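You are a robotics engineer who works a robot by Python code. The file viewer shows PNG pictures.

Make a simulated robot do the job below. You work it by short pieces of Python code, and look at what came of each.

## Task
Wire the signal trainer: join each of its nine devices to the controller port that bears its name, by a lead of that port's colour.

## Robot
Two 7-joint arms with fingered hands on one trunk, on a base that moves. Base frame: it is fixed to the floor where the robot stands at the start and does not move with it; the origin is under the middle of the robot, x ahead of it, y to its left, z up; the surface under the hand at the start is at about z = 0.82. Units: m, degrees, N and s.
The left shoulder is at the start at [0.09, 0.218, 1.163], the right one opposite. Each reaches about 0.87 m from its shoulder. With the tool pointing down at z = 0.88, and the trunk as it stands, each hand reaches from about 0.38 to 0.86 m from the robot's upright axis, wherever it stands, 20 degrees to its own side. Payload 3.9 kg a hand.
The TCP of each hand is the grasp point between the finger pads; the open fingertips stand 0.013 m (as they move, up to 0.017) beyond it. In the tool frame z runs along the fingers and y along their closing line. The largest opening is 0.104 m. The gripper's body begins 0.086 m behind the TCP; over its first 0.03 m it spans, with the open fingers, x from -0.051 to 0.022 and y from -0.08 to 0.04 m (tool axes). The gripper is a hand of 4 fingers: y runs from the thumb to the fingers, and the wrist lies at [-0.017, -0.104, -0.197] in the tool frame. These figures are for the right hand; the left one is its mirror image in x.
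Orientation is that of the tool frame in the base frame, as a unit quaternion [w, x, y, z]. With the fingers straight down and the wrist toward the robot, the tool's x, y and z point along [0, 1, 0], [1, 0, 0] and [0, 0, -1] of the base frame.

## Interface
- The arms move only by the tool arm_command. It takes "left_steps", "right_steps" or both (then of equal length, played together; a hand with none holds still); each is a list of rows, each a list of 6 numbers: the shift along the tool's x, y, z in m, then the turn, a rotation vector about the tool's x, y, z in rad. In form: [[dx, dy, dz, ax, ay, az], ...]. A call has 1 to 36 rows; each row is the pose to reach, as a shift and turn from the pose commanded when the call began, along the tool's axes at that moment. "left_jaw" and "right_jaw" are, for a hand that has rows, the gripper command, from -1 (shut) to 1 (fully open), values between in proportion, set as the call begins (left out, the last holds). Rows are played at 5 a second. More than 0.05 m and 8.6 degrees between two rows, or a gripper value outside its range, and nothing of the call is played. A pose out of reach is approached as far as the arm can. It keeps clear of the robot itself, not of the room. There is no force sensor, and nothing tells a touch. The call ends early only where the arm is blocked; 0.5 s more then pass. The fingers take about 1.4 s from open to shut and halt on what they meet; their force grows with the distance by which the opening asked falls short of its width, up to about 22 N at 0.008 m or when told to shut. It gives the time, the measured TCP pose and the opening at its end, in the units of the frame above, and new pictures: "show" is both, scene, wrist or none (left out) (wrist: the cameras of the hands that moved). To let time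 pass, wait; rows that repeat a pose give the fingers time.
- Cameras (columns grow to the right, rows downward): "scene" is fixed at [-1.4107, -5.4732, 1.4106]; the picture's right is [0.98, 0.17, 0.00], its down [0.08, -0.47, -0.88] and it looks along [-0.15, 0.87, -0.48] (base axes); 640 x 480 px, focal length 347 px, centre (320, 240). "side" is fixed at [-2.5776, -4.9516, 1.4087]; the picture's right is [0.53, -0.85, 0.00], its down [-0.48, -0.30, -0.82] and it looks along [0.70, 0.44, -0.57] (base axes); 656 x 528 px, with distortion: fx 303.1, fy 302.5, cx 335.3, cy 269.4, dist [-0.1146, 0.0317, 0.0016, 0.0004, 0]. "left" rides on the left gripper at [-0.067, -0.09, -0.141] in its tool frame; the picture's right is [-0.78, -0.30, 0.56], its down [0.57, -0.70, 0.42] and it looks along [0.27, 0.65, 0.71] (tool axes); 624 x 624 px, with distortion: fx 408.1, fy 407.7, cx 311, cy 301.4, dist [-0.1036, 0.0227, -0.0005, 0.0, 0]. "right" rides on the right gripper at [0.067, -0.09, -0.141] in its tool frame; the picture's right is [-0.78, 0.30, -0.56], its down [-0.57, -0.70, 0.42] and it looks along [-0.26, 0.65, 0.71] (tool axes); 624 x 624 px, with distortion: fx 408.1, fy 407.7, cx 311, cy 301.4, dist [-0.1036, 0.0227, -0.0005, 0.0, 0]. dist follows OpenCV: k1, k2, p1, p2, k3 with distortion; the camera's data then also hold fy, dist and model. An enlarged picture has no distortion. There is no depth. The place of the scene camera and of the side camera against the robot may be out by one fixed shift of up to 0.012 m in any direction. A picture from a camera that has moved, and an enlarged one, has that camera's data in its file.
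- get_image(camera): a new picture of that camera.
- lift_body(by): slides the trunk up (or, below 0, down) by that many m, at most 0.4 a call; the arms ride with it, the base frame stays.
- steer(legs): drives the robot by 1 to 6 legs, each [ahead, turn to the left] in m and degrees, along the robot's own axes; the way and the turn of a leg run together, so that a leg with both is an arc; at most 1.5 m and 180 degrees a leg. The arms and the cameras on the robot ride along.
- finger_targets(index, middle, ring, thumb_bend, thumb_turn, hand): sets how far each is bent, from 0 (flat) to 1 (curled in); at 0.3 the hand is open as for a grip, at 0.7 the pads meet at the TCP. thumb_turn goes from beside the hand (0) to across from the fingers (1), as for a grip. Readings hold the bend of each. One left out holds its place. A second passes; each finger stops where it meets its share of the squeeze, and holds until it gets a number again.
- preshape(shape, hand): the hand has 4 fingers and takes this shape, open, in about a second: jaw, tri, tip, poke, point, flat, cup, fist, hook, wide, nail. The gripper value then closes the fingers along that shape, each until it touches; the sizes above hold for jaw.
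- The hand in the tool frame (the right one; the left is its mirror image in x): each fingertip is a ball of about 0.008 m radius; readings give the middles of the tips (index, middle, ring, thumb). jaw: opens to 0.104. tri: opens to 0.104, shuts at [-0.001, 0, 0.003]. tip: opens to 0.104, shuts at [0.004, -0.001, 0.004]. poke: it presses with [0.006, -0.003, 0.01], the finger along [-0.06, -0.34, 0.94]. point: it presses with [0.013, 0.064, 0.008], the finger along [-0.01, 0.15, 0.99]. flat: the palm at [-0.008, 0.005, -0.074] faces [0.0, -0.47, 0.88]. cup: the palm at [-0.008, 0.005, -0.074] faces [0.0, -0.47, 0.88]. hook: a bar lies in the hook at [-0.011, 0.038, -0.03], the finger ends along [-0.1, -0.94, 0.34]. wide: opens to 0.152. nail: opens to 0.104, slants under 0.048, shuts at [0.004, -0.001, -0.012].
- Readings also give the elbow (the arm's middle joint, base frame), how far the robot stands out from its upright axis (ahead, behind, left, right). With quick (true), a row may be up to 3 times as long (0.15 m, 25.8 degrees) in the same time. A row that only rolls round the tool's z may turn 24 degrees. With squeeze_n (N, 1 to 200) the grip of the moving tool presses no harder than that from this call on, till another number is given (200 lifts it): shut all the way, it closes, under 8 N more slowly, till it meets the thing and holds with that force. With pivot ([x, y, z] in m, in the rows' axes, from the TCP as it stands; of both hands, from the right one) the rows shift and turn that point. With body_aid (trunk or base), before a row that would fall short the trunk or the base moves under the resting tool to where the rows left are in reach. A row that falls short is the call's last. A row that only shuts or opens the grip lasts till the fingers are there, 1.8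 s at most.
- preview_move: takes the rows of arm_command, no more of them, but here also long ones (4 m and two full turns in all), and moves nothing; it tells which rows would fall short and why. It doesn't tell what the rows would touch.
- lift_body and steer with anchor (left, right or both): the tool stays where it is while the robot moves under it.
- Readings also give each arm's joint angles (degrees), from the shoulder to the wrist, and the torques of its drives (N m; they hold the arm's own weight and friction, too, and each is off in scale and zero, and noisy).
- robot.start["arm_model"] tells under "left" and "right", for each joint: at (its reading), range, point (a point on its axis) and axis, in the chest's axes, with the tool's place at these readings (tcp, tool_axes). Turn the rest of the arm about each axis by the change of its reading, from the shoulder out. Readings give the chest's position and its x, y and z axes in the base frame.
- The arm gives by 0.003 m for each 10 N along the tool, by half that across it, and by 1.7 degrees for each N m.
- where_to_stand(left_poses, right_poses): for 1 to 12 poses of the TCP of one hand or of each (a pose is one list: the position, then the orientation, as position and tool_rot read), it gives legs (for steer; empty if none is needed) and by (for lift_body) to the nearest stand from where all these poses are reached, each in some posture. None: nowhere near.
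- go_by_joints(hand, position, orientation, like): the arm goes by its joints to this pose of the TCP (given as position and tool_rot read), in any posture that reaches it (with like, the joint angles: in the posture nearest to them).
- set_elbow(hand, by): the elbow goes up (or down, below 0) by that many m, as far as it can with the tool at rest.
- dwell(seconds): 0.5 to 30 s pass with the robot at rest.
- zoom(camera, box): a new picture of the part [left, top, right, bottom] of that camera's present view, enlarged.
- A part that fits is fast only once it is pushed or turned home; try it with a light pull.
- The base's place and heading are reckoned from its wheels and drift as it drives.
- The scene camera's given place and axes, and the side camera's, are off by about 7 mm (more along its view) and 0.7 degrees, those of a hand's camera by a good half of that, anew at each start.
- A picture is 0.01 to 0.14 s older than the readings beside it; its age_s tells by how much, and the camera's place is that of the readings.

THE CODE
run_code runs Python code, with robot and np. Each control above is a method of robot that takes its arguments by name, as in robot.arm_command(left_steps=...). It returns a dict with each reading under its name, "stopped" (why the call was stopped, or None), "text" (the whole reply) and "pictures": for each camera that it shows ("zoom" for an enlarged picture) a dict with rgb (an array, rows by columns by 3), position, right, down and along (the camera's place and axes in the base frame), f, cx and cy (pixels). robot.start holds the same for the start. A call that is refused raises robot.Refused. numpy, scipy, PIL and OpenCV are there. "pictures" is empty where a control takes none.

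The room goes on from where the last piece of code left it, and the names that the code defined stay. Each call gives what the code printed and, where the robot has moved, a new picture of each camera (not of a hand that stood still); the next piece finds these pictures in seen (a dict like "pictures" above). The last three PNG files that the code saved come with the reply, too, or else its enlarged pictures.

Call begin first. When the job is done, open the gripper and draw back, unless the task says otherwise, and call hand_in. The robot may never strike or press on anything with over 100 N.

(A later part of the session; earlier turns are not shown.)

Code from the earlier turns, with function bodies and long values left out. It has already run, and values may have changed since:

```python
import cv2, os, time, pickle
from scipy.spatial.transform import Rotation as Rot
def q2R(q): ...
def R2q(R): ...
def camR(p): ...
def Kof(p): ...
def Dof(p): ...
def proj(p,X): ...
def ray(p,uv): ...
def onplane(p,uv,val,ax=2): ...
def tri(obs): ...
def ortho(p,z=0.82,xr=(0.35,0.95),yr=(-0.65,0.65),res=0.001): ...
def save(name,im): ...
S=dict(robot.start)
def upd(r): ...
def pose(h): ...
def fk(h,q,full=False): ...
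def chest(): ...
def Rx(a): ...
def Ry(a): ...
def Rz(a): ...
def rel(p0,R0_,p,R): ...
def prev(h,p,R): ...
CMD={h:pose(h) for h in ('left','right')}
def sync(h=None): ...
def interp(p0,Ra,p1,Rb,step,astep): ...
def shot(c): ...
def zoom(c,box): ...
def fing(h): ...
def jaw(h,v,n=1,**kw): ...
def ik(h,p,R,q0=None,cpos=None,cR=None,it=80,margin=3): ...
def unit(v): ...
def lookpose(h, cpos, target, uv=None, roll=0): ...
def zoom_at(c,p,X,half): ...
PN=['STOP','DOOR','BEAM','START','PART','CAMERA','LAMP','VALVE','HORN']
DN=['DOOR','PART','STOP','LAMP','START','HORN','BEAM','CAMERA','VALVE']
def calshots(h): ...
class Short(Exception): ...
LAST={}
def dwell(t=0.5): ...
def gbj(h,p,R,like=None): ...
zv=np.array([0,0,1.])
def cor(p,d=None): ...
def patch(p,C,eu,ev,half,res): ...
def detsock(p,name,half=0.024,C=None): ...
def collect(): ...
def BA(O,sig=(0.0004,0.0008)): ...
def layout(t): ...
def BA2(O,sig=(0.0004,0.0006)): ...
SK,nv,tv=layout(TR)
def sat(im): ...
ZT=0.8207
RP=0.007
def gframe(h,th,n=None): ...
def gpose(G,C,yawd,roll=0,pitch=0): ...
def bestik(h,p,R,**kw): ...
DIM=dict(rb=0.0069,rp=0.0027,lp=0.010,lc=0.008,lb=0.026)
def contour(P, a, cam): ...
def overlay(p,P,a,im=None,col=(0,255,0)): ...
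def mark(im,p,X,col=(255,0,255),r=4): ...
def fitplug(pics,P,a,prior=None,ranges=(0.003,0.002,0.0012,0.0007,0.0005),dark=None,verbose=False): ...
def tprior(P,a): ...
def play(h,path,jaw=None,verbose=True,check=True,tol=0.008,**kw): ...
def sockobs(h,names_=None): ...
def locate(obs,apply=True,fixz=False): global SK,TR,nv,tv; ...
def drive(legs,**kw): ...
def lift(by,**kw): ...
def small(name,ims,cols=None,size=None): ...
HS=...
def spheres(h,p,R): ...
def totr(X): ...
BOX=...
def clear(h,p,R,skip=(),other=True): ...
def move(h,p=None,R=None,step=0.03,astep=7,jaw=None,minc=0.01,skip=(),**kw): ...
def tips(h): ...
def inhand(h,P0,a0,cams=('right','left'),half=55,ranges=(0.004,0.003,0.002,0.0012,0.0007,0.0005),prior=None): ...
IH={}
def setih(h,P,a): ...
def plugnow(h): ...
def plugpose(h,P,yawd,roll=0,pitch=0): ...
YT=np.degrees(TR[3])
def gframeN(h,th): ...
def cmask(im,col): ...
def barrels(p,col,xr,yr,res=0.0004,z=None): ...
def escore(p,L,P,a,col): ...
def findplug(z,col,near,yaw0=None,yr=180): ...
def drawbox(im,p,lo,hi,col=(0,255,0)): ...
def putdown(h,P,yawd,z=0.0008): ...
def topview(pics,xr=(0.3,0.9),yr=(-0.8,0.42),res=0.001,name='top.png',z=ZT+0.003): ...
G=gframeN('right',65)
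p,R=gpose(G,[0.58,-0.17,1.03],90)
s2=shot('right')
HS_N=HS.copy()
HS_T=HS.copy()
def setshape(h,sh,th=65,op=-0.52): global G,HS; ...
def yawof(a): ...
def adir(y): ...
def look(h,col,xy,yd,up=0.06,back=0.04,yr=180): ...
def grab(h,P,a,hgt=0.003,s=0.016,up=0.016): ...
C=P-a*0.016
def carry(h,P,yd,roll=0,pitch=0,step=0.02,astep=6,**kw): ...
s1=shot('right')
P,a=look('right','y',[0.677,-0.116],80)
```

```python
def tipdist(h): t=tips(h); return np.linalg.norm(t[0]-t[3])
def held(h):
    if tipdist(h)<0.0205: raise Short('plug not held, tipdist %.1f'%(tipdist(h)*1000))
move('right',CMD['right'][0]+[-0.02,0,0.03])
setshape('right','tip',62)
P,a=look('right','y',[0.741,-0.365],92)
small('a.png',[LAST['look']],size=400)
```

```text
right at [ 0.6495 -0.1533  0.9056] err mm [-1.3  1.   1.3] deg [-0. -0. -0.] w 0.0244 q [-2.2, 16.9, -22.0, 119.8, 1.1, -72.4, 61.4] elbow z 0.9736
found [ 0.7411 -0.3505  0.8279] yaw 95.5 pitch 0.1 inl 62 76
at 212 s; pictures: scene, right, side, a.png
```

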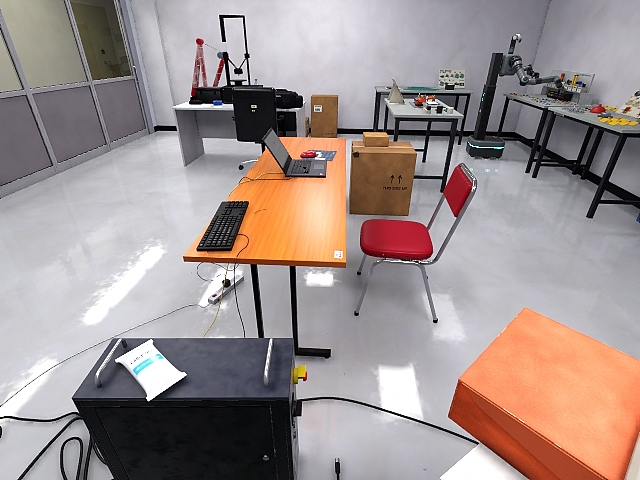

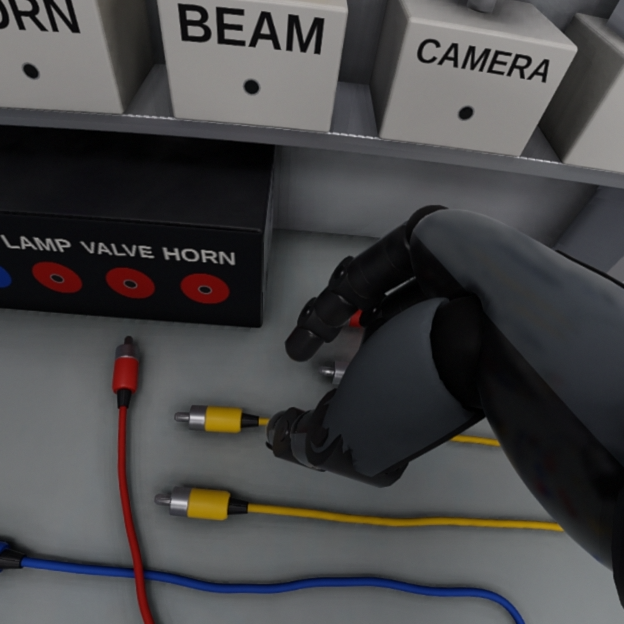

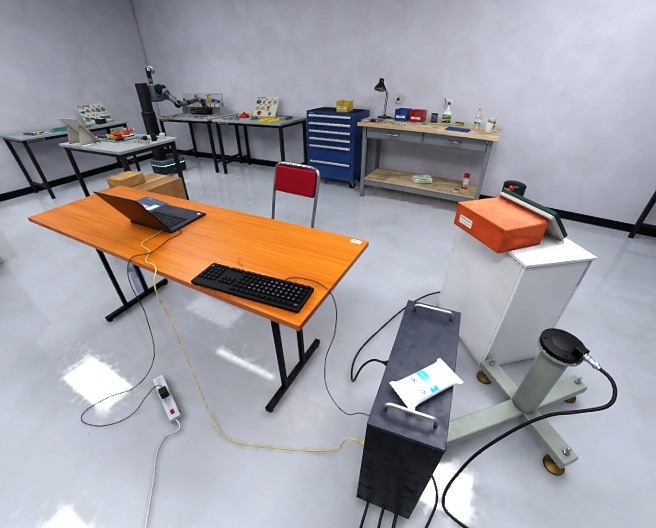

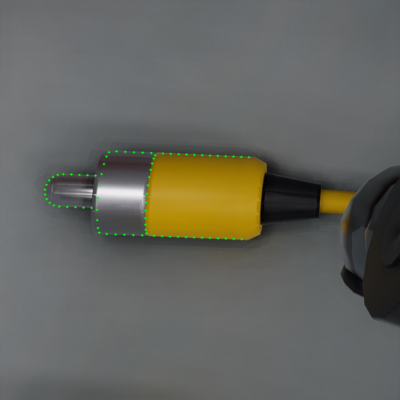

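```python
def slide(h,P,a,d,dyaw=0,hgt=0.0045):
    C=P-a*0.015; C[2]=ZT+RP; yd=yawof(a); d=np.r_[d[:2],0]
    p,R=gpose(G,C+[0,0,0.03],yd); move(h,p,R,verbose=False,minc=0.004)
    p,R=gpose(G,C+[0,0,0.008],yd); move(h,p,R,step=0.008,minc=0.002,verbose=False)
    p,R=gpose(G,C+[0,0,hgt],yd); move(h,p,R,step=0.004,minc=None,verbose=False)
    jaw(h,-0.78,squeeze_n=3)
    p,R=gpose(G,C+d+[0,0,hgt],yd+dyaw); move(h,p,R,step=0.006,astep=3,minc=0.002,skip=('itip','ttip'),verbose=False); print('slid, w',S[h+'_width'],'z err',pose(h)[0][2]-p[2])
    jaw(h,-0.55,squeeze_n=5); move(h,p+[0,0,0.03],R,step=0.012,minc=None,verbose=False)
slide('right',P,a,[0.014,-0.02])
move('right',CMD['right'][0]+[-0.07,-0.02,0.04])
setshape('right','nail',66)
P,a=look('right','y',[0.698,-0.368],92,back=0.035,up=0.05)
small('a.png',[LAST['look']],size=400)
```

```text
slid, w 0.0124 z err 0.000592268460552714
right at [ 0.6859 -0.4092  0.9022] err mm [-0.2  1.5 -0.6] deg [-0.1 -0.1 -0.4] w 0.0233 q [3.8, 40.3, 8.3, 95.5, 59.6, -65.9, 15.5] elbow z 1.0396
found [ 0.6967 -0.3526  0.8279] yaw 93.2 pitch 0.0 inl 64 76
at 224 s; pictures: scene, right, side, a.png
```

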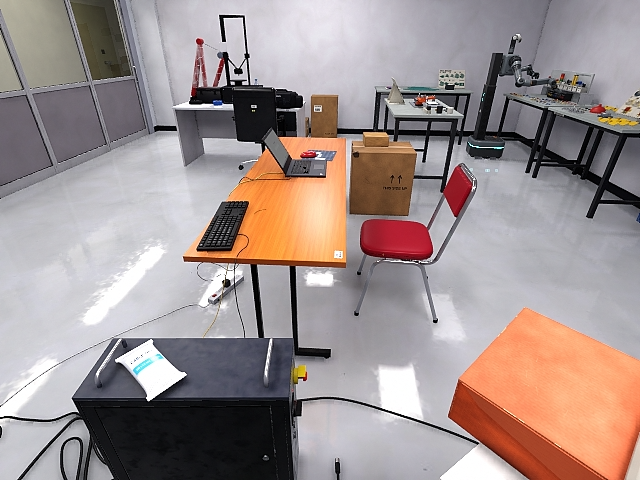

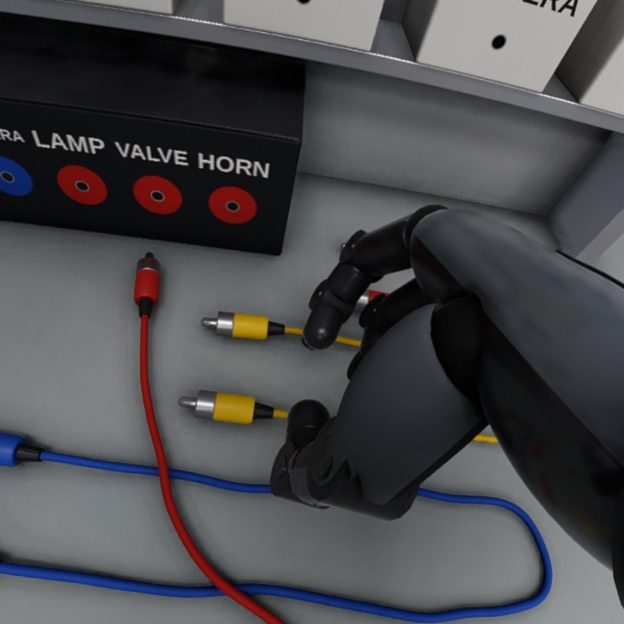

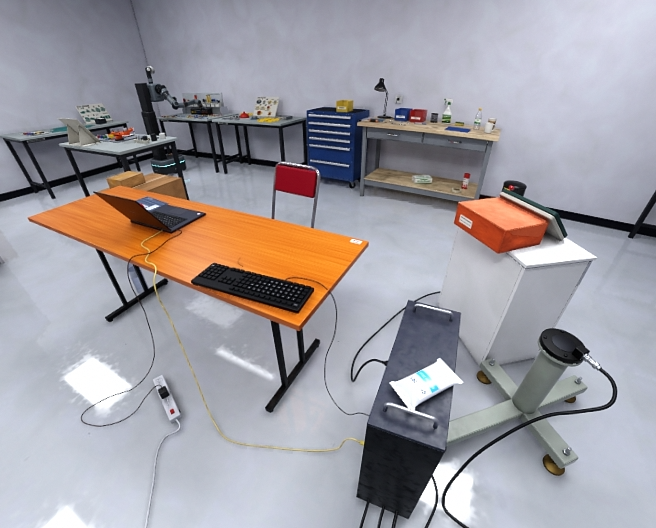

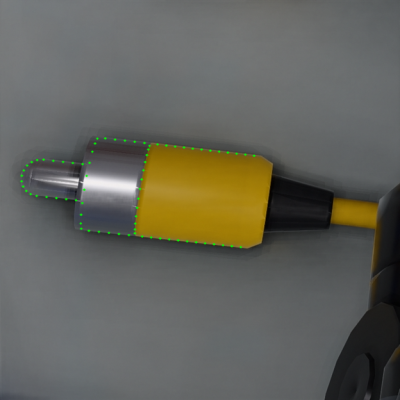

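```python
grab('right',P,a,hgt=0.003,up=0.02); held('right')
jaw('right',-1,squeeze_n=22); held('right')
def plan_obs(T,hp,h='left',dists=(0.3,0.36,0.42),azs=(12,20,30),els=(8,16,26),rolls=(-20,-45,-70,-95),side=1):
    oh='right' if h=='left' else 'left'; c2,r2=spheres(oh,*hp); out=[]
    for d in dists:
     for az in azs:
      for el in els:
        v=np.cos(np.radians(el))*(-side*tv*np.cos(np.radians(az))-nv*np.sin(np.radians(az)))+zv*np.sin(np.radians(el)); c=T+v*d
        blk=min((np.linalg.norm(np.cross(c2-X,unit(c-X)),axis=1)-r2+((c2-X)@unit(c-X)<0)).min() for X in (T,T-nv*0.012))
        for ro in rolls:
            p,R=lookpose(h,c,T,uv=(440,300) if h=='left' else (182,300),roll=ro)
            cl=clear(h,p,R,other=False)[0]; c1,r1=spheres(h,p,R)
            cl2=(np.linalg.norm(c1[:,None]-c2[None],axis=2)-r1[:,None]-r2[None]).min()
            if cl<0.03 or cl2<0.05: continue
            out.append((d*3+el/40+abs(az-18)/60+max(0,0.004-blk)*150,d,az,el,ro,p,R))
    out.sort(key=lambda o:o[0])
    for o in out[:40]:
        q,e,pts=ik(h,o[5],o[6],margin=8)
        if e<0.001 and pts[3][2]>0.93: print('obs',np.round(o[:5],2),o[5],q.round(),pts[3]); return o[5],o[6]
    raise Short('no observer pose')
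hp=plugpose('right',SK['pSTOP']-nv*0.02,YT,roll=25); print(ik('right',*hp), clear('right',*plugpose('right',SK['pSTOP'],YT,roll=25)))
ob=plan_obs(SK['pSTOP'],hp)
```

```text
grab err [-1.3  0.2  0.8] w 0.0076 0.0071 tipdist 24.1
(array([ 35.8019, -11.0302, -27.2933,  62.4891,  -8.0779, -95.78  , 148.2817]), np.float64(3.4345245022154674e-06), array([[ 0.1903, -0.1544,  1.2546],
       [ 0.2021, -0.2228,  1.2583],
       [ 0.2469, -0.2019,  1.187 ],
       [ 0.369 , -0.1359,  1.0367],
       [ 0.458 , -0.0685,  1.0188],
       [ 0.6715,  0.0323,  1.0612],
       [ 0.6819,  0.0196,  1.0087]])) (np.float64(0.0020381380189432308), 'tip_', 'ctrl')
obs [  1.69   0.36  30.    16.   -45.  ] [0.7024 0.1929 0.8699] [  7.  31.  -4.  84. 106. -50. -36.] [0.2587 0.3674 1.0115]
at 231 s; pictures: scene, right, side
```

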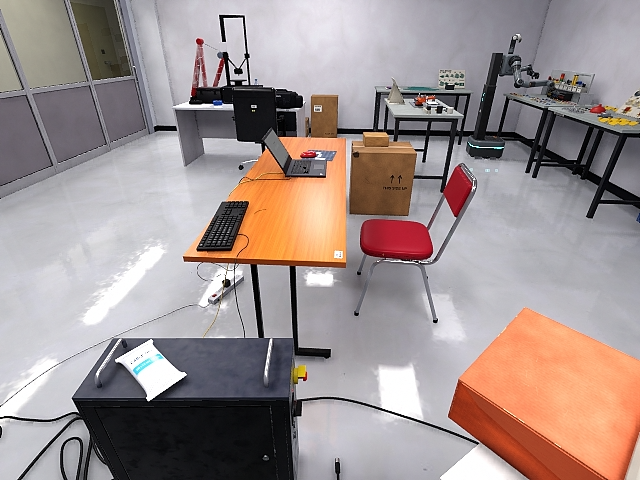

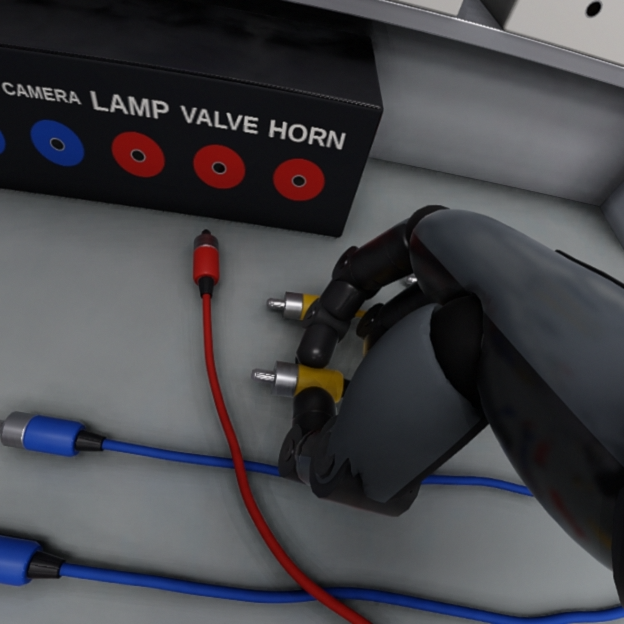

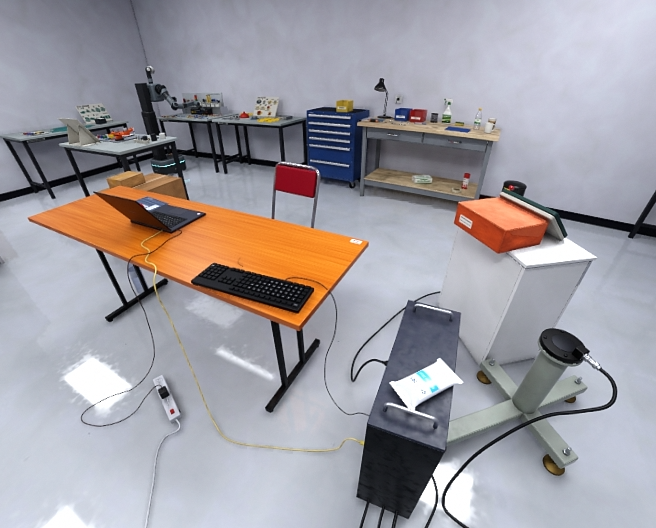

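```python
def regcam(c,names_,half=70):
    # picture of camera c with its place corrected so that the sockets seen fall on the model; returns the shift
    s_=cor(shot(c)); obs=[]
    for n in names_:
        if (SK[n]-s_['position'])@s_['along']<0.04: continue
        uv=proj(s_,SK[n])
        if not (10<uv[0]<614 and 10<uv[1]<614): continue
        z=zoom_at(c,s_,SK[n],half); d=detsock(z,n)
        if d is not None: obs.append((cor(z),n,d[0]))
    A=np.eye(3)/0.0012**2; b=np.zeros(3)
    for z,n,uv in obs:
        o,d=ray(z,uv); M=(np.eye(3)-np.outer(d,d))/0.0001**2; A+=M; b+=M@(SK[n]-o)
    return s_,np.linalg.solve(A,b),[o[1] for o in obs]
def shifted(p,d): q=dict(cor(p)); q['position']=q['position']+d; return q
def neigh(name):
    L=PN if name[0]=='p' else DN; i=L.index(name[1:]); return [name[0]+L[j] for j in (i,i+1,i-1) if 0<=j<9 and (name[0]+L[j] not in DONE or j==i)]
DONE={}
def measure(h,name,cams=('right','left'),ranges=(0.003,0.002,0.0012,0.0007,0.0005),reg=True):
    P0,a0=plugnow(h); zs=[]; sh={}
    for c in cams:
        s_,d,seen_=regcam(c,neigh(name) if reg else []); sh[c]=d
        dist=np.linalg.norm(P0-s_['position']); zs.append(shifted(zoom_at(c,s_,P0-a0*0.003,max(52,0.03/dist*408)),d))
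        print(' ',c,'shift',(d*1000).round(1),seen_)
    t=tips(h)+sh[h]; dark=[(t[0],0.0088),(t[3],0.0095)]; p,R=pose(h); c,r=spheres(h,p+sh[h],R); dark+=[(c[5],0.012),((c[5]+t[3])/2,0.009),(c[1],0.011)]
    Pq=P0+sh[h]
    prior=lambda P,a: np.r_[(P-a*0.016-(Pq-a0*0.016))/0.0015,(a-a0)/0.1]
    P,a,i,n=fitplug(zs,Pq,a0,prior,ranges=ranges,dark=dark)
    IH[h]=(R.T@(P-sh[h]-p),R.T@a)
    e=totr(P+a*0.0103)-totr(SK[name]); ang=np.degrees([np.arcsin(a@tv),np.arcsin(a[2])])
    print('tip vs socket (depth,right,up) mm',(e*1000).round(2),'axis right/up deg',ang.round(1),'inl',i,n,'tipdist %.1f'%(tipdist(h)*1000),'in tool',(IH[h][0]*1000).round(1))
    LAST['meas']=[mark(overlay(z,P,a),z,SK[name],r=3) for z in zs]
    return P,a,e,ang,i
move('left',ob[0]+[-0.03,0.02,0.05],ob[1]); move('left',*ob)
carry('right',[0.69,-0.30,0.88],85,minc=0.005)
carry('right',SK['pSTOP']-nv*0.08+[0,0,0.02],YT+10,roll=20); held('right')
carry('right',SK['pSTOP']-nv*0.035,YT,roll=25); dwell(); held('right')
m=measure('right','pSTOP',ranges=(0.005,0.003,0.002,0.0012,0.0007,0.0005))
small('a.png',LAST['meas'])
```

```text
left at [0.6726 0.2127 0.9203] err mm [ 0.2 -0.2  0.4] deg [-0.3  0.1  0.1] w 0.0305 q [0.1, 39.7, -2.7, 97.9, 109.4, -47.4, -28.1] elbow z 1.0302
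left at [0.702  0.1926 0.8692] err mm [-0.4 -0.3 -0.7] deg [-0.1  0.   0.1] w 0.0305 q [7.2, 32.9, -5.9, 84.7, 108.4, -48.7, -36.1] elbow z 1.0169
right at [ 0.6876 -0.3129  0.872 ] err mm [-0.4  1.8  1.9] deg [ 0.1 -0.  -0. ] w 0.005 q [-0.1, 27.9, -3.3, 106.7, 28.2, -62.6, 38.8] elbow z 0.9987
right at [ 0.681  -0.0006  0.8719] err mm [-0.2 -0.2  1.8] deg [0.1 0.2 0.2] w 0.0048 q [28.2, 0.9, -42.8, 85.3, -1.5, -105.9, 146.8] elbow z 1.0097
right at [0.7269 0.0086 0.8507] err mm [0.7 1.7 0.2] deg [-0.4  0.4 -0.2] w 0.0049 q [36.5, -1.9, -39.6, 69.7, 5.4, -99.2, 156.6] elbow z 1.0344
  right shift [0. 0. 0.] []
  left shift [-1.2 -0.7 -0.4] ['pSTOP']
tip vs socket (depth,right,up) mm [-23.59  -3.88   0.08] axis right/up deg [-0.4  3.6] inl 65 150 tipdist 23.4 in tool [16.7 -5.1 -1.5]
at 240 s; pictures: scene, right, left, side, a.png
```

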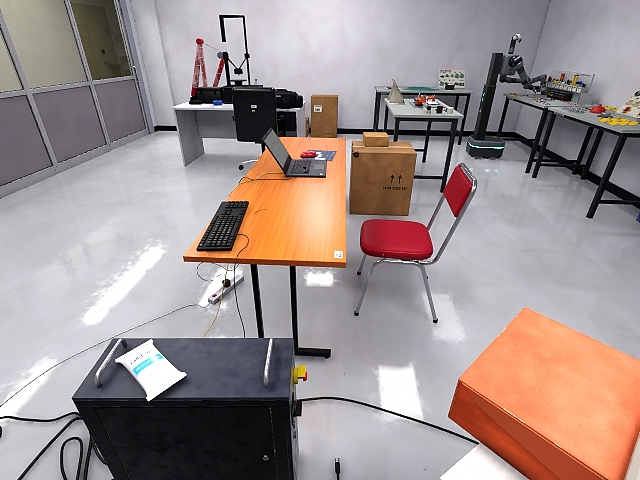

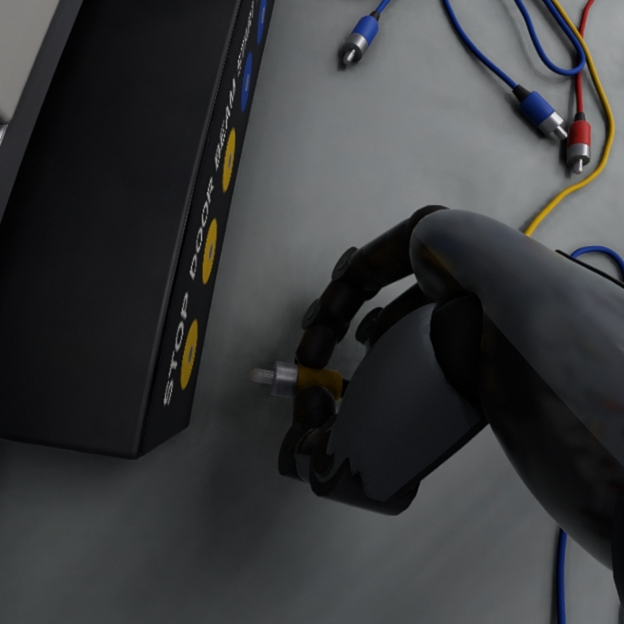

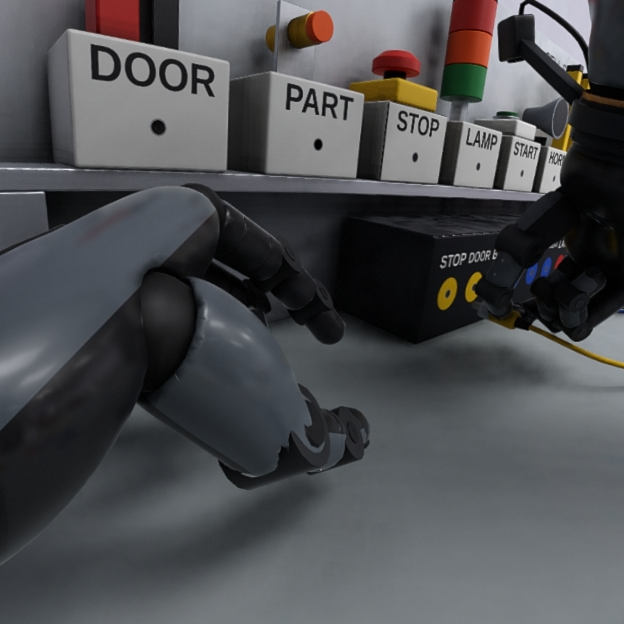

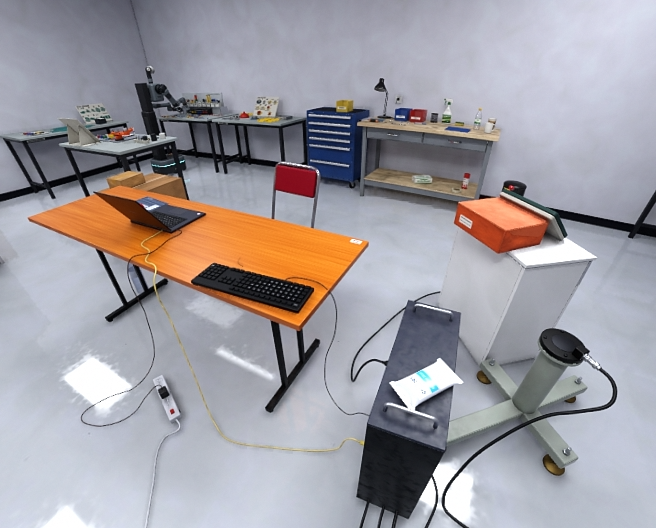

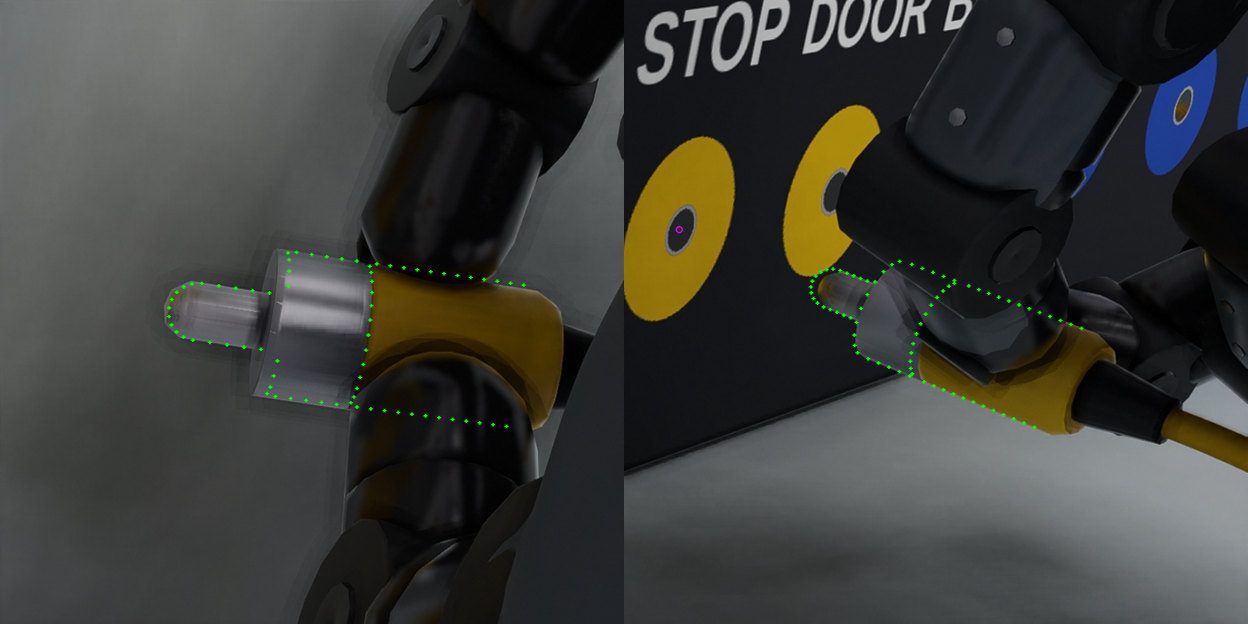

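```python
HS_N[16]=[0.072,-0.10,-0.152,0.026]; HS_T[16]=HS_N[16]
def graze(z,name):
    # edge-on view: returns the ray through the socket centre from the extremes of its outline
    z=cor(z); f=cv2.GaussianBlur(z['rgb'].astype(np.float32),(0,0),0.8); C=SK[name]
    if name[0]=='p': m=cmask(f,'ybr'[PN.index(name[1:])//3]); r=0.01375
    else:
        uv=proj(z,C).astype(int); g=f.mean(2); w=g[max(0,uv[1]-40):uv[1]+40,max(0,uv[0]-40):uv[0]+40]
        if w.size==0: return None
        m=g<0.6*np.percentile(w,60); r=0.00325
    m=cv2.morphologyEx(m.astype(np.uint8),cv2.MORPH_CLOSE,np.ones((3,3),np.uint8)); cs,_=cv2.findContours(m,cv2.RETR_EXTERNAL,cv2.CHAIN_APPROX_NONE)
    v=C-z['position']; w1=unit(v-nv*(v@nv)); w2=np.cross(nv,w1); D=v@w1; best=None
    for c in cs:
        c=c[:,0].astype(float)
        if len(c)<20 or c.min()<1 or c.max()>622: continue
        d=np.c_[(c[:,0]-z['cx'])/z['f'],(c[:,1]-z['cy'])/z['f'],np.ones(len(c))]@camR(z).T
        an=np.arctan2(d@w2,d@w1); wd=(an.max()-an.min())*D/2; mid=(an.max()+an.min())/2
        el=(d@nv)/np.hypot(d@w1,d@w2); em=(el.max()+el.min())/2
        off=np.hypot(mid*D,em*D-v@nv)
        if abs(wd-r)<0.0006+0.02*r and off<0.006 and (best is None or off<best[0]): best=(off,unit(w1*np.cos(mid)+w2*np.sin(mid)+nv*em),wd)
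    return best
def regcam(c,names_,half=70):
    s_=cor(shot(c)); obs=[]
    for n in names_:
        if (SK[n]-s_['position'])@s_['along']<0.04: continue
        uv=proj(s_,SK[n]); ca=unit(SK[n]-s_['position'])@nv
        if not (10<uv[0]<614 and 10<uv[1]<614) or ca<0.03: continue
        z=zoom_at(c,s_,SK[n],half)
        d=detsock(z,n) if ca>0.25 else None
        if d is not None: obs.append((n,ray(cor(z),d[0])[1]))
        elif ca<0.35:
            d=graze(z,n)
            if d is not None: obs.append((n,d[1]))
        if len(obs)>=2: break
    A=np.eye(3)/0.0012**2; b=np.zeros(3)
    for n,d in obs:
        M=(np.eye(3)-np.outer(d,d))/(0.0001 if n==names_[0] else 0.0003)**2; A+=M; b+=M@(SK[n]-s_['position'])
    return s_,np.linalg.solve(A,b),[o[0] for o in obs]
def nudge(h,d,rv=None,**kw):
    p,R=CMD[h]; R2=R if rv is None else Rot.from_rotvec(rv).as_matrix()@R
    tipt=IH[h][0]+IH[h][1]*0.0103
    return move(h,p+R@tipt+d-R2@tipt,R2,verbose=False,**kw)
def align(h,m,gap,rot=True):
    P,a,e,ang,i=m; d=nv*(-gap-e[0])-tv*e[1]-zv*e[2]
    nudge(h,d,np.cross(a,nv) if rot else None,step=0.006,astep=2,minc=0.001); dwell()
m=measure('right','pSTOP')
align('right',m,0.012); m=measure('right','pSTOP')
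align('right',m,0.012); m=measure('right','pSTOP')
small('a.png',LAST['meas'])
```

```text
right shift [-2.3  0.3 -1.3] ['pSTOP', 'pDOOR']
  left shift [-1.2 -0.7 -0.4] ['pSTOP']
tip vs socket (depth,right,up) mm [-25.33  -4.33   0.13] axis right/up deg [0.7 3.3] inl 72 150 tipdist 23.4 in tool [17.5 -6.  -2.4]
  right shift [0. 0. 0.] []
  left shift [-1.3 -0.8 -0.4] ['pSTOP']
tip vs socket (depth,right,up) mm [-9.84  2.26 -0.29] axis right/up deg [1.8 0.2] inl 65 150 tipdist 23.4 in tool [17.6 -5.5 -1.1]
  right shift [0. 0. 0.] []
  left shift [-1.2 -0.7 -0.4] ['pSTOP']
tip vs socket (depth,right,up) mm [-12.49  -1.4   -0.51] axis right/up deg [-2.   0.1] inl 60 150 tipdist 23.4 in tool [15.7 -7.3 -1.5]
at 243 s; pictures: scene, right, side, a.png
```

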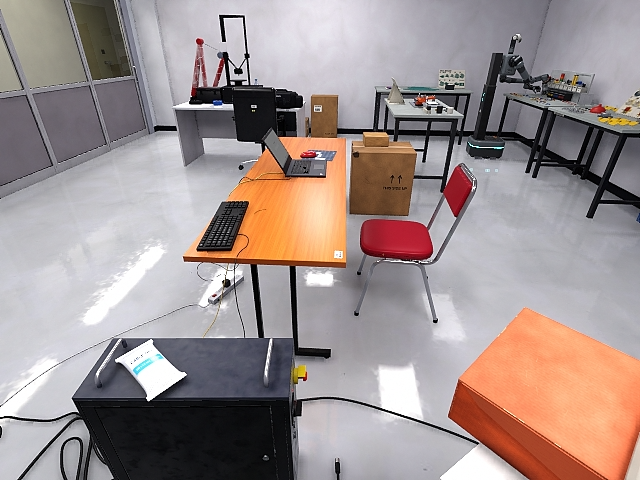

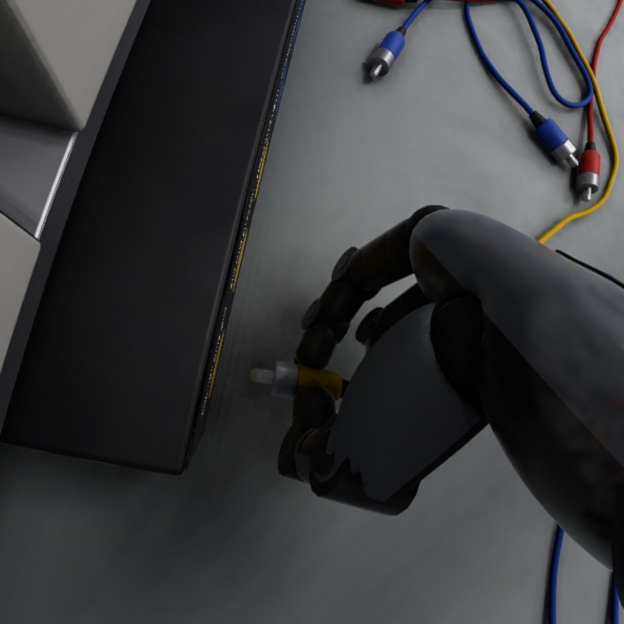

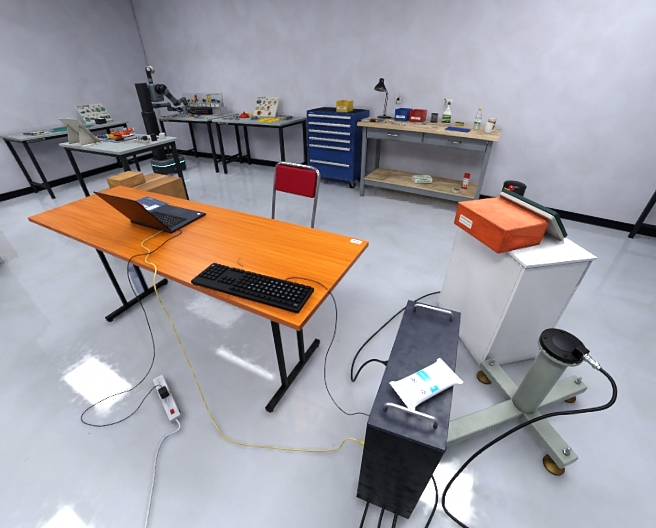

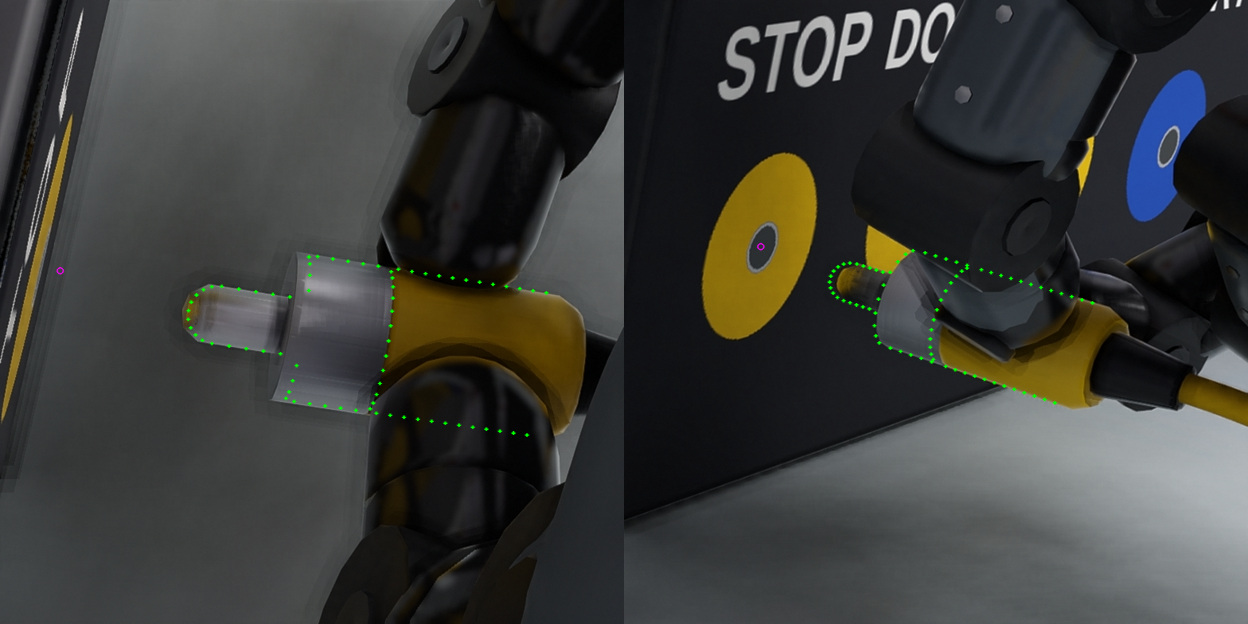

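```python
DIM.update(lc=0.009,lp=0.0096,lb=0.027); LP=0.0096
def regcam(c,names_,half=70):
    s_=cor(shot(c)); obs=[]
    for n in names_:
        if (SK[n]-s_['position'])@s_['along']<0.04: continue
        uv=proj(s_,SK[n]); ca=unit(SK[n]-s_['position'])@nv
        if not (10<uv[0]<614 and 10<uv[1]<614) or ca<0.0: continue
        z=zoom_at(c,s_,SK[n],half)
        d=detsock(z,n) if ca>0.25 else None
        if d is not None: obs.append((n,ray(cor(z),d[0])[1]))
        elif ca<0.35:
            d=graze(z,n)
            if d is not None: obs.append((n,d[1]))
        if len(obs)>=2: break
    A=np.eye(3)/0.0012**2; b=np.zeros(3)
    for n,d in obs:
        M=(np.eye(3)-np.outer(d,d))/(0.0001 if n==names_[0] else 0.0005)**2; A+=M; b+=M@(SK[n]-s_['position'])
    return s_,np.linalg.solve(A,b),[o[0] for o in obs]
def measure(h,name,cams=('right','left'),ranges=(0.003,0.002,0.0012,0.0007,0.0005),reg=True):
    P0,a0=plugnow(h); zs=[]; sh={}; msg=''; ok=True
    for c in cams:
        s_,d,seen_=regcam(c,neigh(name) if reg else []); sh[c]=d; ok=ok and len(seen_)>0
        dist=np.linalg.norm(P0-s_['position']); zs.append(shifted(zoom_at(c,s_,P0-a0*0.001,max(52,0.032/dist*408)),d))
        msg+=f' {c[0]}:{(d*1000).round(1)}{len(seen_)}'
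    t=tips(h)+sh[h]; dark=[(t[0],0.0088),(t[3],0.0095)]; p,R=pose(h); c,r=spheres(h,p+sh[h],R); dark+=[(c[5],0.012),((c[5]+t[3])/2,0.009),(c[1],0.011)]
    Pq=P0+sh[h]
    prior=lambda P,a: np.r_[(P-a*0.017-(Pq-a0*0.017))/0.0012,(a-a0)/0.06]
    P,a,i,n=fitplug(zs,Pq,a0,prior,ranges=ranges,dark=dark)
    IH[h]=(R.T@(P-sh[h]-p),R.T@a)
    e=totr(P+a*LP)-totr(SK[name]); ang=np.degrees([np.arcsin(a@tv),np.arcsin(a[2])])
    print('tip(depth,right,up)',(e*1000).round(2),'axis(r,u)',ang.round(1),'inl',i,'td %.1f'%(tipdist(h)*1000),'tool',(IH[h][0]*1000).round(1),msg)
    LAST['meas']=[mark(overlay(z,P,a),z,SK[name],r=3) for z in zs]; LAST['regok']=ok
    return P,a,e,ang,i
m=measure('right','pSTOP'); m=measure('right','pSTOP')
align('right',m,0.016); m=measure('right','pSTOP')
align('right',m,0.016,rot=False); m=measure('right','pSTOP')
small('a.png',LAST['meas'])
```

```text
tip(depth,right,up) [-13.97  -1.45  -0.41] axis(r,u) [-1. -0.] inl 79 td 23.4 tool [17.1 -8.2 -1.8]  r:[-2.1 -0.1 -0.8]2 l:[-1.2 -0.7 -0.4]1
tip(depth,right,up) [-13.95  -1.49  -0.36] axis(r,u) [-1.  -0.1] inl 79 td 23.4 tool [17.1 -8.2 -1.8]  r:[-2.1 -0.1 -0.7]2 l:[-1.2 -0.7 -0.4]1
tip(depth,right,up) [-15.66   0.16   0.41] axis(r,u) [ 0.5 -0.1] inl 86 td 23.4 tool [19.7 -6.9  0.4]  r:[-2.9 -0.1 -0.8]2 l:[-1.2 -0.7 -0.3]1
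tip(depth,right,up) [-16.52   0.24   0.21] axis(r,u) [-0.  0.] inl 80 td 23.4 tool [19.  -7.9 -1.1]  r:[-3.3  0.2 -0.8]2 l:[-1.2 -0.7 -0.3]1
at 245 s; pictures: scene, side, a.png
```

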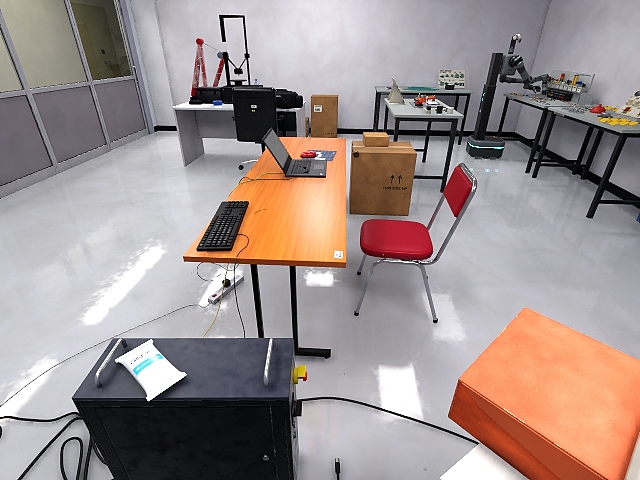

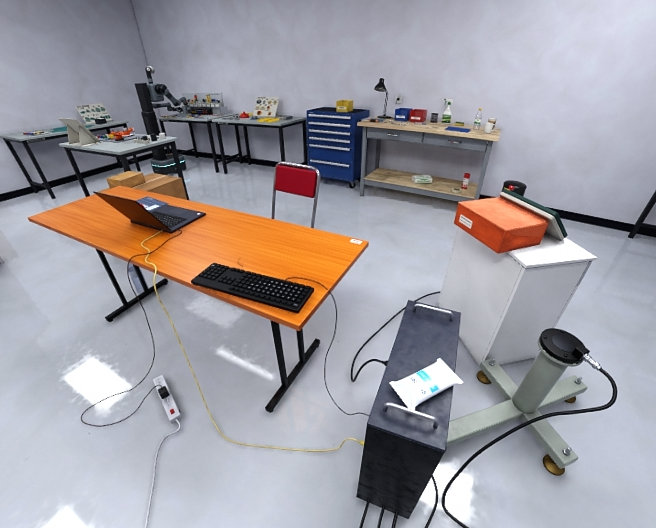

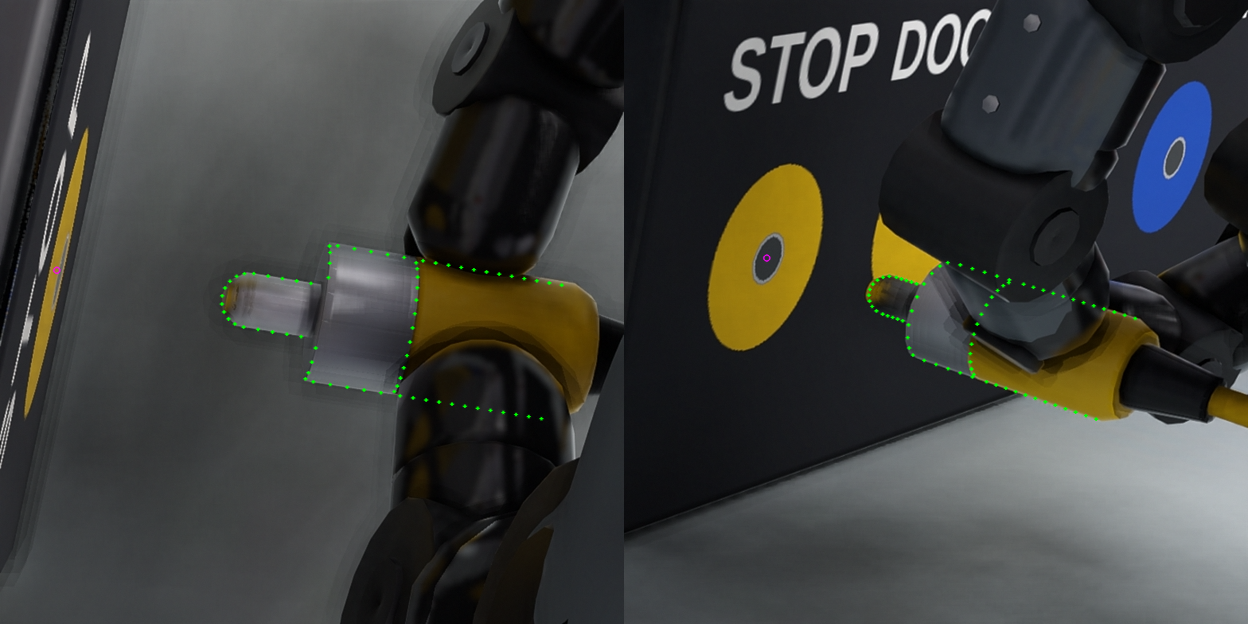

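```python
sl=cor(shot('left')); ims=[]; p00=pose('right')[0].copy(); tot=0
def side(name,c='left',half=40):
    return zoom_at(c,sl,SK[name]-nv*0.012,half)
for d in (0.015,0.004,0.004,0.003):
    nudge('right',nv*d,step=0.004 if d>0.01 else 0.002,minc=None); dwell(); tot+=d
    print('cmd %.1f'%(tot*1000),'moved',((totr(pose('right')[0])-totr(p00))*1000).round(1),S['right_joint torques'],'td %.1f'%(tipdist('right')*1000))
    ims.append(side('pSTOP')['rgb'])
small('a.png',ims,2,size=500)
```

```text
cmd 15.0 moved [14.7 -1.2 -0.9] [10.88, -1.42, 2.6, 9.26, -0.87, -0.12, 0.0] td 25.0
cmd 19.0 moved [18.2 -1.8 -0.1] [12.24, -1.78, 2.82, 9.69, -1.22, 0.39, 0.03] td 22.8
cmd 23.0 moved [22.9 -0.9  0. ] [12.69, -0.98, 2.89, 9.76, -1.4, 0.77, 0.04] td 24.8
cmd 26.0 moved [23.2 -1.9 -0.8] [13.28, 0.29, 3.3, 9.77, -1.7, 1.79, 0.08] td 24.8
at 251 s; pictures: scene, right, side, a.png
```

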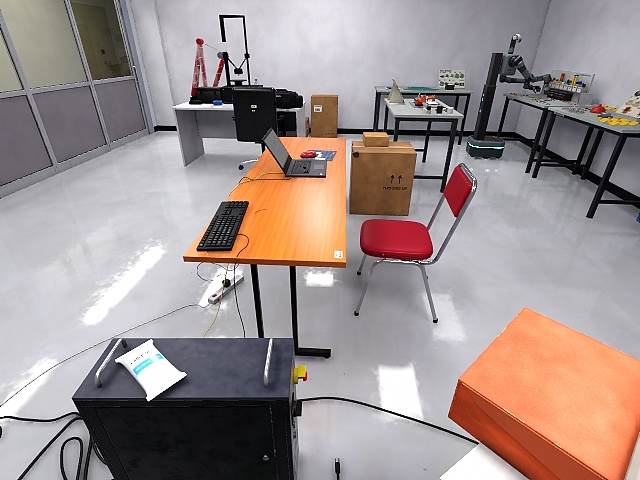

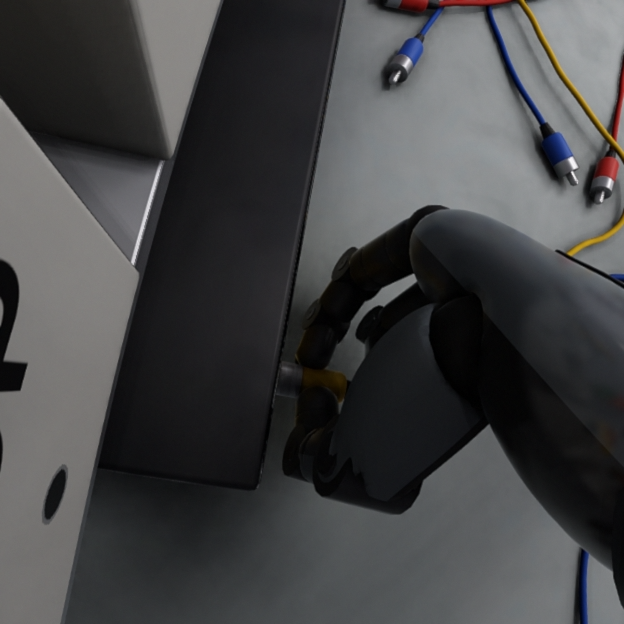

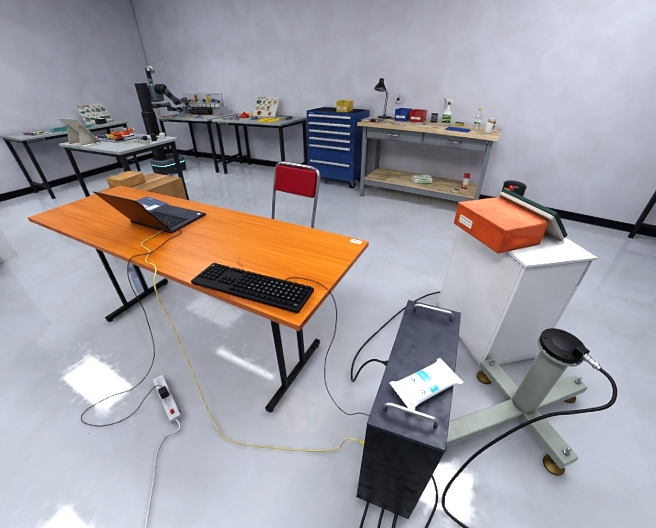

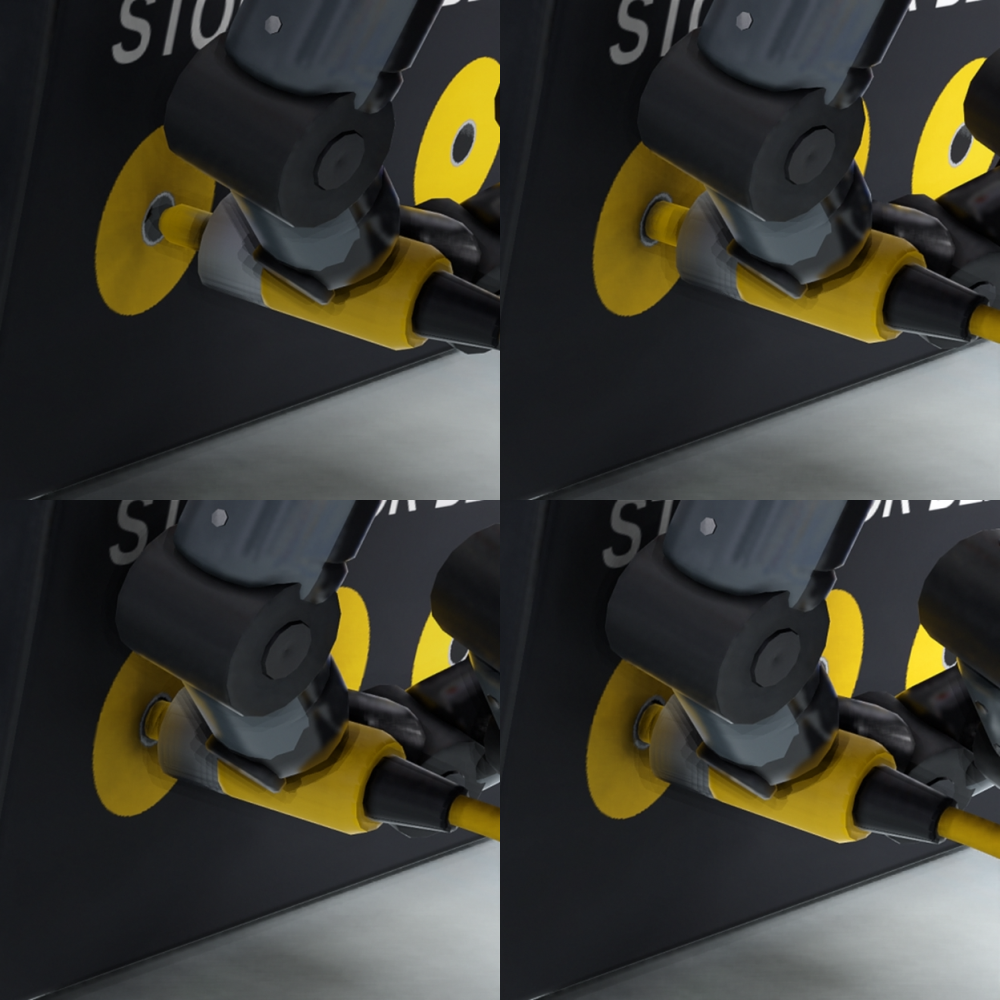

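```python
LSH=np.array([-1.2,-0.7,-0.35])*1e-3
def gapfit(name,g0,c='left',sh=None,half=40,h='right',hold=True):
    z=shifted(zoom_at(c,sl,SK[name]-nv*0.012,half),LSH if sh is None else sh); dark=None
    if hold:
        t=tips(h); p,R=pose(h); cc,r=spheres(h,p,R); dark=[(t[3],0.0095),(cc[5],0.012),((cc[5]+t[3])/2,0.009)]
    def prior(P,a):
        e=totr(P+a*LP*0.7)-totr(SK[name]); return [e[1]/0.0001,e[2]/0.0002,a@tv/0.04,a[2]/0.04]
    best=None
    for g in (g0-0.0015,g0,g0+0.0015):
        r=fitplug([z],SK[name]-nv*g,nv,prior,ranges=(0.0015,0.001,0.0006,0.0004),dark=dark)
        if best is None or r[2]>best[2]: best=r
    P,a,i,n=best; g=-(P-SK[name])@nv; LAST['gap']=overlay(z,P,a)
    print('  gap %.2f mm'%(g*1000),'axis(r,u)',np.degrees([a@tv,a[2]]).round(1),'inl',i); return g
g=gapfit('pSTOP',0.0035); ims=[LAST['gap']]
for d in (0.002,0.002,0.002):
    nudge('right',nv*d,step=0.002,minc=None,tol=0.012); dwell(); tot+=d
    print('cmd %.1f'%(tot*1000),'moved',((totr(pose('right')[0])-totr(p00))*1000).round(1),S['right_joint torques'],'td %.1f'%(tipdist('right')*1000))
    g=gapfit('pSTOP',max(g-0.001,0.001)); ims.append(LAST['gap'])
    if g<0.0008: break
small('a.png',ims,2,size=500)
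```

```text
gap 2.54 mm axis(r,u) [-1.4  1. ] inl 7
cmd 28.0 moved [23.7  0.  -0.9] [14.24, 0.19, 3.42, 10.64, -1.88, 2.25, 0.17] td 24.8
  gap 2.48 mm axis(r,u) [-5.3 -2.5] inl 15
cmd 30.0 moved [27.2 -1.7 -0.6] [13.63, 0.08, 3.55, 9.96, -1.74, 1.72, 0.11] td 24.8
  gap 2.35 mm axis(r,u) [ 0.2 -4.5] inl 21
cmd 32.0 moved [28.  -1.5 -0.5] [14.51, 0.39, 3.56, 10.34, -1.96, 2.0, 0.11] td 24.8
  gap 2.37 mm axis(r,u) [ 0.1 -5.1] inl 22
at 254 s; pictures: scene, right, side, a.png
```

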